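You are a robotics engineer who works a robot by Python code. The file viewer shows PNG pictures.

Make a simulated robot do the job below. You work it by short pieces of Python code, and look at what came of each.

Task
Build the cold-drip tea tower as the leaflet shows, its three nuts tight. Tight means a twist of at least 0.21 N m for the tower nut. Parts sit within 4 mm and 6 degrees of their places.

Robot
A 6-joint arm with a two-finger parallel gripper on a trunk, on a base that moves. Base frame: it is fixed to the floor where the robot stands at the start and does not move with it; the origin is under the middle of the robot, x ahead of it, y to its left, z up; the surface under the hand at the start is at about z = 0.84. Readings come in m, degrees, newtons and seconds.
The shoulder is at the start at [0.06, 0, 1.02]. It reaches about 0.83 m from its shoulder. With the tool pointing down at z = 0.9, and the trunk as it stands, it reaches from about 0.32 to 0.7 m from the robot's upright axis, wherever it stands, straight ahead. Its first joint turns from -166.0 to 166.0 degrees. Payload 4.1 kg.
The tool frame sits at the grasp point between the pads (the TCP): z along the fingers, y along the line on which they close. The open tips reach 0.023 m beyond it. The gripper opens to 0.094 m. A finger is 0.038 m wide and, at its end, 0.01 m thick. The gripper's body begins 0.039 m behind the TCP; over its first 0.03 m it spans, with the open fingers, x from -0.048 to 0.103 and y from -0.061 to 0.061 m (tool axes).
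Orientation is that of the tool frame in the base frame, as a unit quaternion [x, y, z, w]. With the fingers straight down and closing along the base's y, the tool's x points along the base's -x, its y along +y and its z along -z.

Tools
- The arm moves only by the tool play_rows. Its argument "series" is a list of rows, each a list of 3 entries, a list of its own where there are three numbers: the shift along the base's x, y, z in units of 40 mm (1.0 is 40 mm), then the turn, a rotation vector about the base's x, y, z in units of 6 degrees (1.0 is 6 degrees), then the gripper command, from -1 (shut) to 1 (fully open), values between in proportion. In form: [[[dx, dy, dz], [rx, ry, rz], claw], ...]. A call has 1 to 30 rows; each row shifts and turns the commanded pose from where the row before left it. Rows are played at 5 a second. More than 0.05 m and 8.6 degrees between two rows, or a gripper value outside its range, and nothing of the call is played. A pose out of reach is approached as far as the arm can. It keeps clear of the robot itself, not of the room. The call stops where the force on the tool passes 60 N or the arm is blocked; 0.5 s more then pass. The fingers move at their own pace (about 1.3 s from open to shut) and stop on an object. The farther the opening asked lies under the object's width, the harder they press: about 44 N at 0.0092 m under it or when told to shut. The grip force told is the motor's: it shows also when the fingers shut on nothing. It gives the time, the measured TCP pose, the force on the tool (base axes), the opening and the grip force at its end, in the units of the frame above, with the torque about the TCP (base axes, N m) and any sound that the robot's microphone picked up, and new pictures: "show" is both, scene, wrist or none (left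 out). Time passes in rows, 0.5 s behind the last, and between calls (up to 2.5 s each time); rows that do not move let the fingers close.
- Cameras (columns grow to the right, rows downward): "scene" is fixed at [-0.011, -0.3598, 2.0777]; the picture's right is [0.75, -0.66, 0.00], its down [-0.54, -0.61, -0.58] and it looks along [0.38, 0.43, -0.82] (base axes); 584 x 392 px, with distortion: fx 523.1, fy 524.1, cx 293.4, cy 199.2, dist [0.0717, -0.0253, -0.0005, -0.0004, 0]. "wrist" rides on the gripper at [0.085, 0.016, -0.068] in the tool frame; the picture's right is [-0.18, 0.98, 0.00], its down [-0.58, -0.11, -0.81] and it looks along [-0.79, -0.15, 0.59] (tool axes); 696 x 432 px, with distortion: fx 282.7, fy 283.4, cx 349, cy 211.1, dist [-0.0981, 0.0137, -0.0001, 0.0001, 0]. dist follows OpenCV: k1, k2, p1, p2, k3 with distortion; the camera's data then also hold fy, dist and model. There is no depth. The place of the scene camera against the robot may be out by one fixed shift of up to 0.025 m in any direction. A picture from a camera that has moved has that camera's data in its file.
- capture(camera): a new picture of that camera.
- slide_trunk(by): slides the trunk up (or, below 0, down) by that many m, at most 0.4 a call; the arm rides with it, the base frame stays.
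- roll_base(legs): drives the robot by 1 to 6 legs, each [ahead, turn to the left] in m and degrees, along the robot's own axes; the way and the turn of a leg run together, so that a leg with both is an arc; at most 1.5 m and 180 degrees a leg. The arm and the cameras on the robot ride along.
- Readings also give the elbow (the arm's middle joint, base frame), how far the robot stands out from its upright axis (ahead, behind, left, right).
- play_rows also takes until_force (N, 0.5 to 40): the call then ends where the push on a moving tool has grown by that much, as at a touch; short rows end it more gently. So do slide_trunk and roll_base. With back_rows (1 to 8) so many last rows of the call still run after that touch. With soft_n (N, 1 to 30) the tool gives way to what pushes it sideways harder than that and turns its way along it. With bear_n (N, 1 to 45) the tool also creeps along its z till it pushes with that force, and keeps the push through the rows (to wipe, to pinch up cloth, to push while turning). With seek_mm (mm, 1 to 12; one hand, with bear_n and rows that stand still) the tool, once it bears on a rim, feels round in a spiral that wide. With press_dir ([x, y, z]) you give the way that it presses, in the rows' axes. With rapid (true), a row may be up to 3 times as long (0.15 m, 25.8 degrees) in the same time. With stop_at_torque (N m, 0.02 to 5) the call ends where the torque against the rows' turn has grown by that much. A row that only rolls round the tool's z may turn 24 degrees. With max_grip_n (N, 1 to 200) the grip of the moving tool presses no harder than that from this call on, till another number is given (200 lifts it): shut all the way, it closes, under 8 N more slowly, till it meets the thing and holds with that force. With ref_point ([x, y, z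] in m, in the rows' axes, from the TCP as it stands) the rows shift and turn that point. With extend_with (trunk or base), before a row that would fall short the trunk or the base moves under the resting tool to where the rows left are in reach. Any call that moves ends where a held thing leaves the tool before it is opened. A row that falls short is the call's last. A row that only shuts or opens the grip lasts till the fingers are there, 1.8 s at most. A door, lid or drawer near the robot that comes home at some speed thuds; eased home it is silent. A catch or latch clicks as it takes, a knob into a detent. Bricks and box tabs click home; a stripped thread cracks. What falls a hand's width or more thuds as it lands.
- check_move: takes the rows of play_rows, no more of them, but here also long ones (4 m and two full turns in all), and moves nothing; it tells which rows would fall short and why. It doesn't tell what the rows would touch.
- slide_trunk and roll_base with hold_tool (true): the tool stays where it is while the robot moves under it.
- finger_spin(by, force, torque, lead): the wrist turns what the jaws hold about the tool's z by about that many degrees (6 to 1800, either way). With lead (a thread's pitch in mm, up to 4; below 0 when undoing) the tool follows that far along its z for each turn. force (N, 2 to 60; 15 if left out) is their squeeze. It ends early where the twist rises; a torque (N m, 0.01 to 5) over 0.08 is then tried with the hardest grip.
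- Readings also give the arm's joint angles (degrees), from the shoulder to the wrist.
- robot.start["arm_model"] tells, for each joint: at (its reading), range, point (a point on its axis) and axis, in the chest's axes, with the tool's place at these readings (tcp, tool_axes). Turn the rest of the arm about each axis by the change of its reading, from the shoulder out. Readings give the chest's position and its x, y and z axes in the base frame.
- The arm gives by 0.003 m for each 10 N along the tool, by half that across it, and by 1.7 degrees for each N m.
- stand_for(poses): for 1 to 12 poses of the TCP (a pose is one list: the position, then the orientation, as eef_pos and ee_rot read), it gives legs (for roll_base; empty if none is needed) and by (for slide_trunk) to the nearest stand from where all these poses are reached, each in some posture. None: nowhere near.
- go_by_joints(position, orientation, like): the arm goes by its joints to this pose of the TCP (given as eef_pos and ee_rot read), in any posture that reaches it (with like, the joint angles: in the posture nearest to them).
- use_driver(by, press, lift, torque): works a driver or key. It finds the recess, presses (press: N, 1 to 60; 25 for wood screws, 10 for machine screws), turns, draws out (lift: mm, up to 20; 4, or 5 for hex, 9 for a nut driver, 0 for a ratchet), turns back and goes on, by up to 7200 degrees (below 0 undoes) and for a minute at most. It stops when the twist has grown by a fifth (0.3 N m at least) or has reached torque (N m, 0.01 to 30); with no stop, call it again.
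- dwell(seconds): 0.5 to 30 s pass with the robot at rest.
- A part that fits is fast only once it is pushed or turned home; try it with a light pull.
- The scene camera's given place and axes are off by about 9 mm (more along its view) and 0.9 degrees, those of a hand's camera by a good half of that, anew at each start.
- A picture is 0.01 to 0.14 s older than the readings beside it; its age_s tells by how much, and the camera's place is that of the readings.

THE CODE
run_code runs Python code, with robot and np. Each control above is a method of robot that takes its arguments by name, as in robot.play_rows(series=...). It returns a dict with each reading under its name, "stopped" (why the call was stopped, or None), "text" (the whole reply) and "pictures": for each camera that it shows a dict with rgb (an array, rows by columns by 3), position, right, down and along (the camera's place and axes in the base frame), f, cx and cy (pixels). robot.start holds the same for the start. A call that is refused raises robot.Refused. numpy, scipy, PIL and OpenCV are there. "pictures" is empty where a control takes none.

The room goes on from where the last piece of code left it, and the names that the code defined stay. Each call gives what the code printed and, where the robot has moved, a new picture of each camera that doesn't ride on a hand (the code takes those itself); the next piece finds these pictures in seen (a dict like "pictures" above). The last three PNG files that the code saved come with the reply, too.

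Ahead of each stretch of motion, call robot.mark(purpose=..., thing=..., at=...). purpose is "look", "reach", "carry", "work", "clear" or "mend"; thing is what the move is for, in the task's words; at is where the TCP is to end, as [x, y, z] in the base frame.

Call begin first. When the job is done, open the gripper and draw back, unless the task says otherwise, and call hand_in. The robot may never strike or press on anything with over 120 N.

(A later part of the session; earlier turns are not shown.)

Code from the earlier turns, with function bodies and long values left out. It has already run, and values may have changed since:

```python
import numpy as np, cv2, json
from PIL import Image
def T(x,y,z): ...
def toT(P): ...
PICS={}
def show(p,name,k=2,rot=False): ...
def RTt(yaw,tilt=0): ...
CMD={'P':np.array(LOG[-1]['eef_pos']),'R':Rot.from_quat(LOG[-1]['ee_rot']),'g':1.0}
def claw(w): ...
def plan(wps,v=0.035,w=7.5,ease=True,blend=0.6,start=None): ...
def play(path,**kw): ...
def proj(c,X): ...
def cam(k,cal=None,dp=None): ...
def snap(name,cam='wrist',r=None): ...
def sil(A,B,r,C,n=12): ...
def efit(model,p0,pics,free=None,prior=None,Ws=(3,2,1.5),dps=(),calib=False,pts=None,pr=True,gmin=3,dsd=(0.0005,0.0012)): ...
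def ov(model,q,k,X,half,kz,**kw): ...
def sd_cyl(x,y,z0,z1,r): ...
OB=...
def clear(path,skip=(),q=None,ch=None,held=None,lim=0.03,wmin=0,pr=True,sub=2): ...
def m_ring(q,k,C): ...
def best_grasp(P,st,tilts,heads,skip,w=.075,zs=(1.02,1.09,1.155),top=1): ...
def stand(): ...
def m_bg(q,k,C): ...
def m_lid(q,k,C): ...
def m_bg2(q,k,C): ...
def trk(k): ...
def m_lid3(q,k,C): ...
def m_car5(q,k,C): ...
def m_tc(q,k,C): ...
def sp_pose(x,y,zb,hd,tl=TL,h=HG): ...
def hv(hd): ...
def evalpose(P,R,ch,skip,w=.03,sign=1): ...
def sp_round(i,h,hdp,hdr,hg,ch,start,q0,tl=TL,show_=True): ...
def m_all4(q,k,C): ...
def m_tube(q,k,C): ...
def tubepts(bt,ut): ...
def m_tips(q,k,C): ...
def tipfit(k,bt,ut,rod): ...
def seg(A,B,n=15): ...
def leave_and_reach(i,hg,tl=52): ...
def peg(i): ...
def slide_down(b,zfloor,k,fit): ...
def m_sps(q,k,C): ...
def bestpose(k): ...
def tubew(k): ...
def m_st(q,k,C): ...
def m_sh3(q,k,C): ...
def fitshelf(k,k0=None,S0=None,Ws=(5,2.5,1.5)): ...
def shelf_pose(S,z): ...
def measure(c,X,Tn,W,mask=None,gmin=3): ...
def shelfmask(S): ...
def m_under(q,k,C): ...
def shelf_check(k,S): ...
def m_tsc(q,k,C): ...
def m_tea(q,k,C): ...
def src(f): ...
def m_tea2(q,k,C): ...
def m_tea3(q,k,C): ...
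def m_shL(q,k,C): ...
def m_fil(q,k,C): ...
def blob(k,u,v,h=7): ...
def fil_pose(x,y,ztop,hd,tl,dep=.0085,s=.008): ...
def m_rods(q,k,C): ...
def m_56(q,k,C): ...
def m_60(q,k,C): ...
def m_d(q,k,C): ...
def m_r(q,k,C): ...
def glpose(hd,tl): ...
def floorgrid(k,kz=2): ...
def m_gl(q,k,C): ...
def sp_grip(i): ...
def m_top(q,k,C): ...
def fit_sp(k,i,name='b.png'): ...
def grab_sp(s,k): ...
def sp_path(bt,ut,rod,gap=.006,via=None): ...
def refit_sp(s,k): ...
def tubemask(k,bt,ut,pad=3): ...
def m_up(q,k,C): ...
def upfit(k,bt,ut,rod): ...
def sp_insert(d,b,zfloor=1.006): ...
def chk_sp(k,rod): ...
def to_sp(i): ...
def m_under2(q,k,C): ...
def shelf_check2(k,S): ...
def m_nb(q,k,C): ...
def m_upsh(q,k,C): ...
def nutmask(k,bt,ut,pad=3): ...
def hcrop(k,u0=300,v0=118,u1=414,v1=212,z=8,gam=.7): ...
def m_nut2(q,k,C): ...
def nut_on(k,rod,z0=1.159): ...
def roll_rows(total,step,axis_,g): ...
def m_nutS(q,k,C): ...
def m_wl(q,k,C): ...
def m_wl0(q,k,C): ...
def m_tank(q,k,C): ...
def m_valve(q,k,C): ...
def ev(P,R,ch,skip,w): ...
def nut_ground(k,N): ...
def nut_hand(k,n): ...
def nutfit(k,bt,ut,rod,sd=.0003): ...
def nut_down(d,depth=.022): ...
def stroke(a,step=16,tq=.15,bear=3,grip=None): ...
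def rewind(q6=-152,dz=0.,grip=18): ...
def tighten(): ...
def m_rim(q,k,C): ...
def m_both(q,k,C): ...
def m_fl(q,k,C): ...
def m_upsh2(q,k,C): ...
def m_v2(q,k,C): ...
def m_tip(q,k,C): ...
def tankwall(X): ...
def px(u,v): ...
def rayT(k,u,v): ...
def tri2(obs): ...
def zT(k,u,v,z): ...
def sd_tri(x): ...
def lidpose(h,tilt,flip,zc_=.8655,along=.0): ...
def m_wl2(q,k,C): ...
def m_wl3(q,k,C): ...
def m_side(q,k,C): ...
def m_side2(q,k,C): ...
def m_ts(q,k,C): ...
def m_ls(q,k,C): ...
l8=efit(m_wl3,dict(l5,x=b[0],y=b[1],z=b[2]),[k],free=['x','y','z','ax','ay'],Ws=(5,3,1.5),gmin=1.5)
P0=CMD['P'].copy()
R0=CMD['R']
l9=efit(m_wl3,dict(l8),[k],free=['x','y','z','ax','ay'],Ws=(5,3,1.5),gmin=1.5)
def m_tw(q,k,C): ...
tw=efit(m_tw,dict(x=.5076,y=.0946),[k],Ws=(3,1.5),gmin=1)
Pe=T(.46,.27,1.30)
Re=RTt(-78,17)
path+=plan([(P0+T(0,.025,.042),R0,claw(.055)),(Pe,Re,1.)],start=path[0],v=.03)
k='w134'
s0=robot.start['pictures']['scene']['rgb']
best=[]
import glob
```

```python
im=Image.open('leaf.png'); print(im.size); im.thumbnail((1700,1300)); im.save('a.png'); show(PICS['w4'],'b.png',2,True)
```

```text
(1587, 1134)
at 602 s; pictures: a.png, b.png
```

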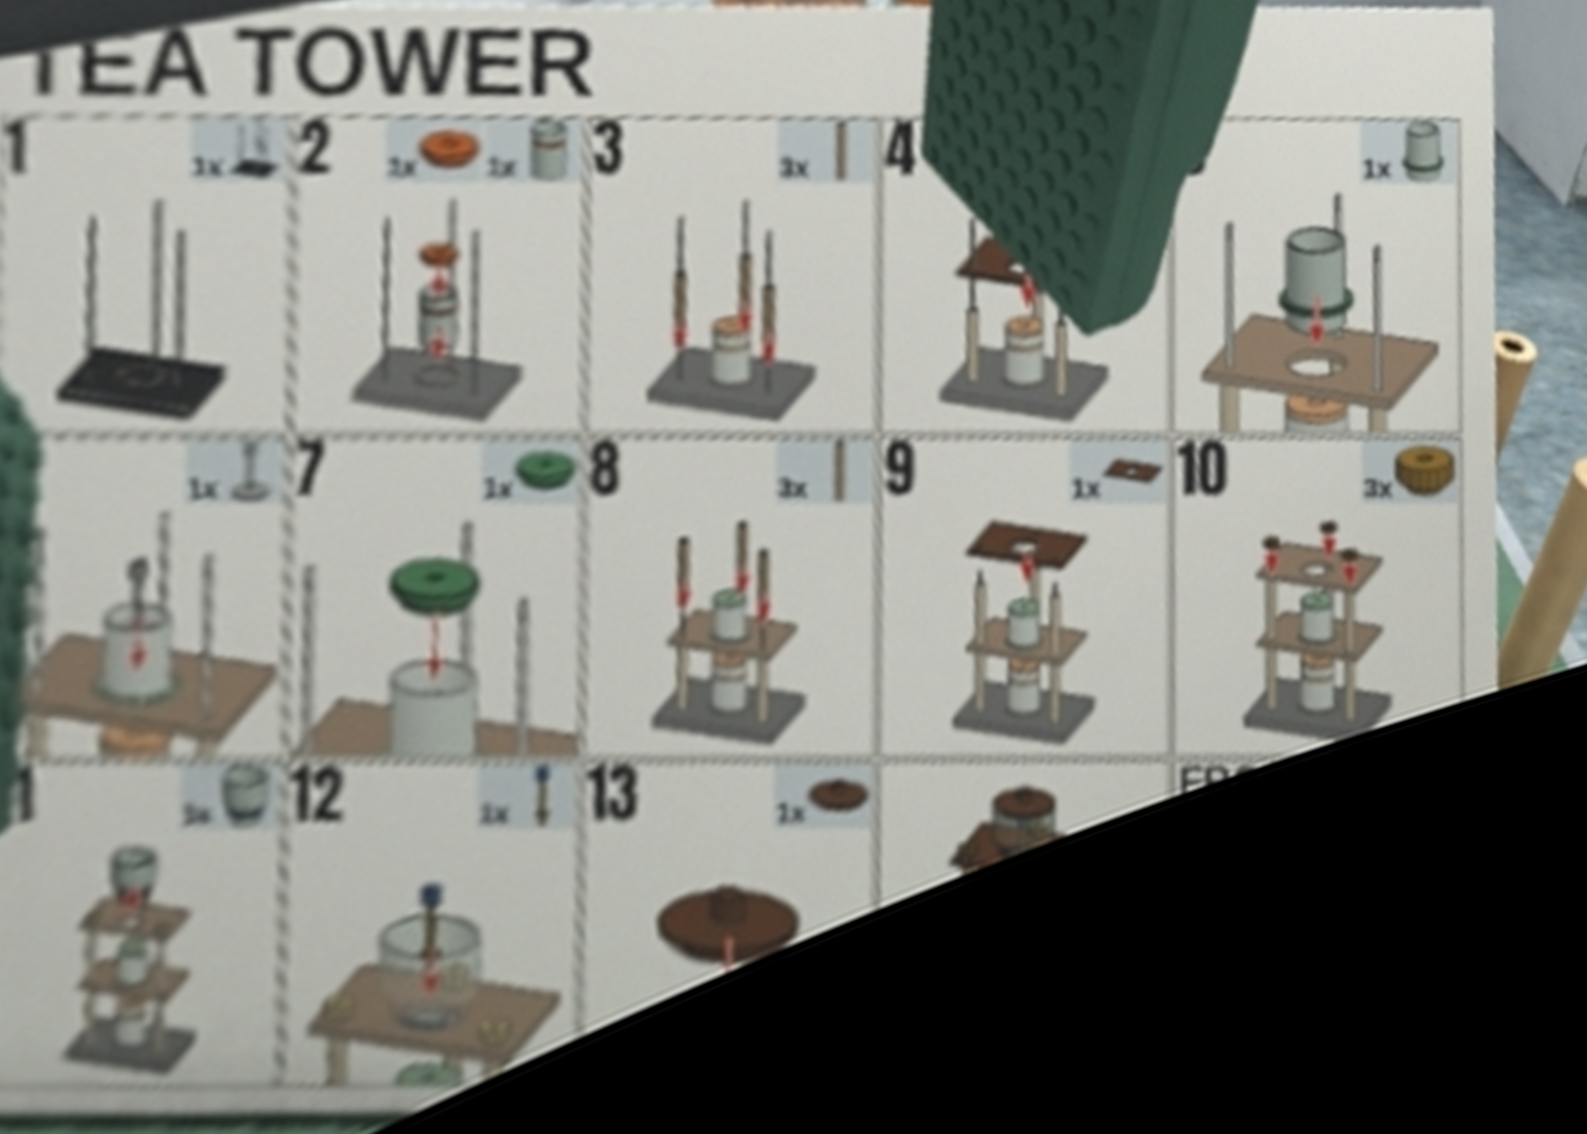

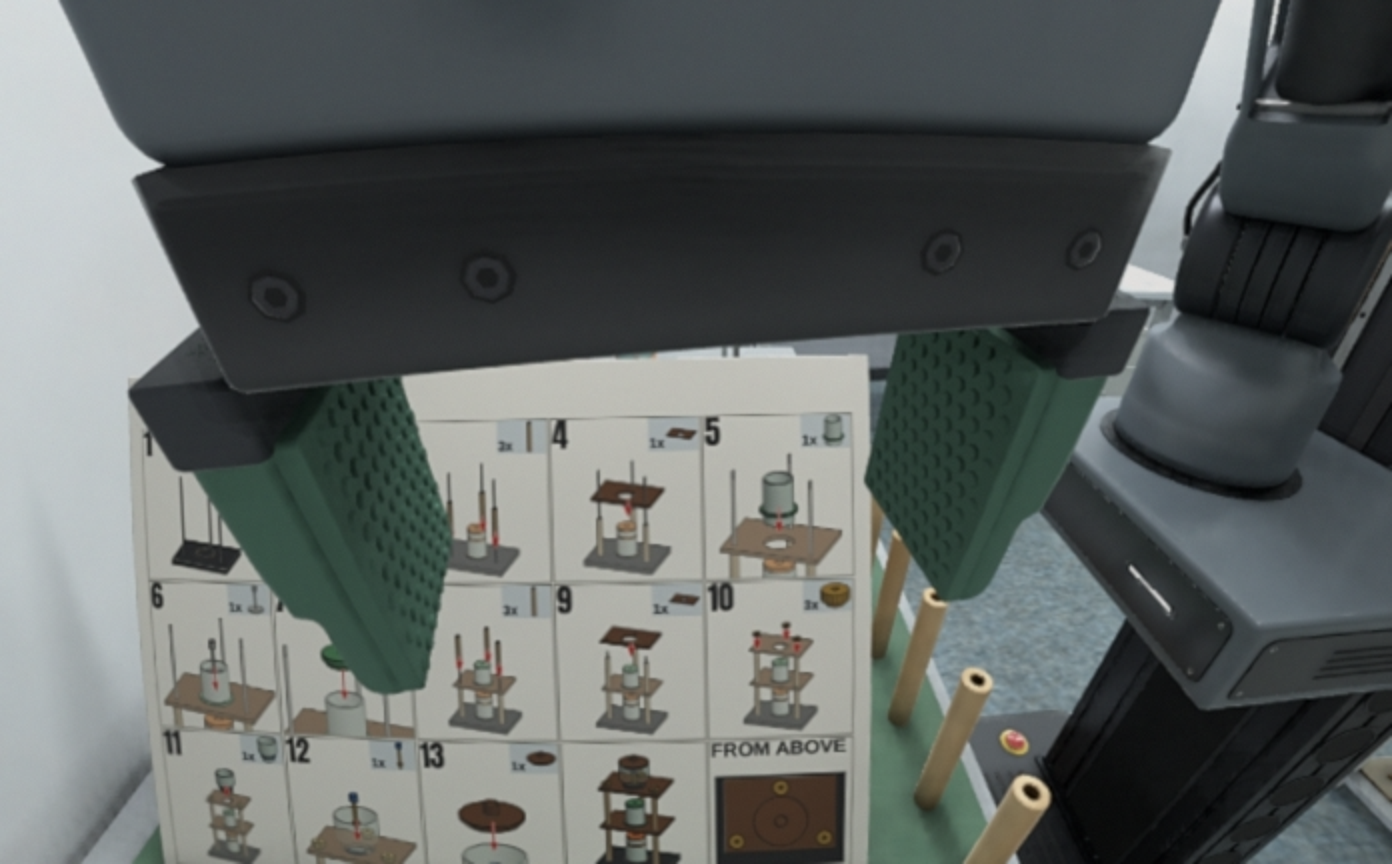

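Request:
hand_in()

```text
Handed in.
```

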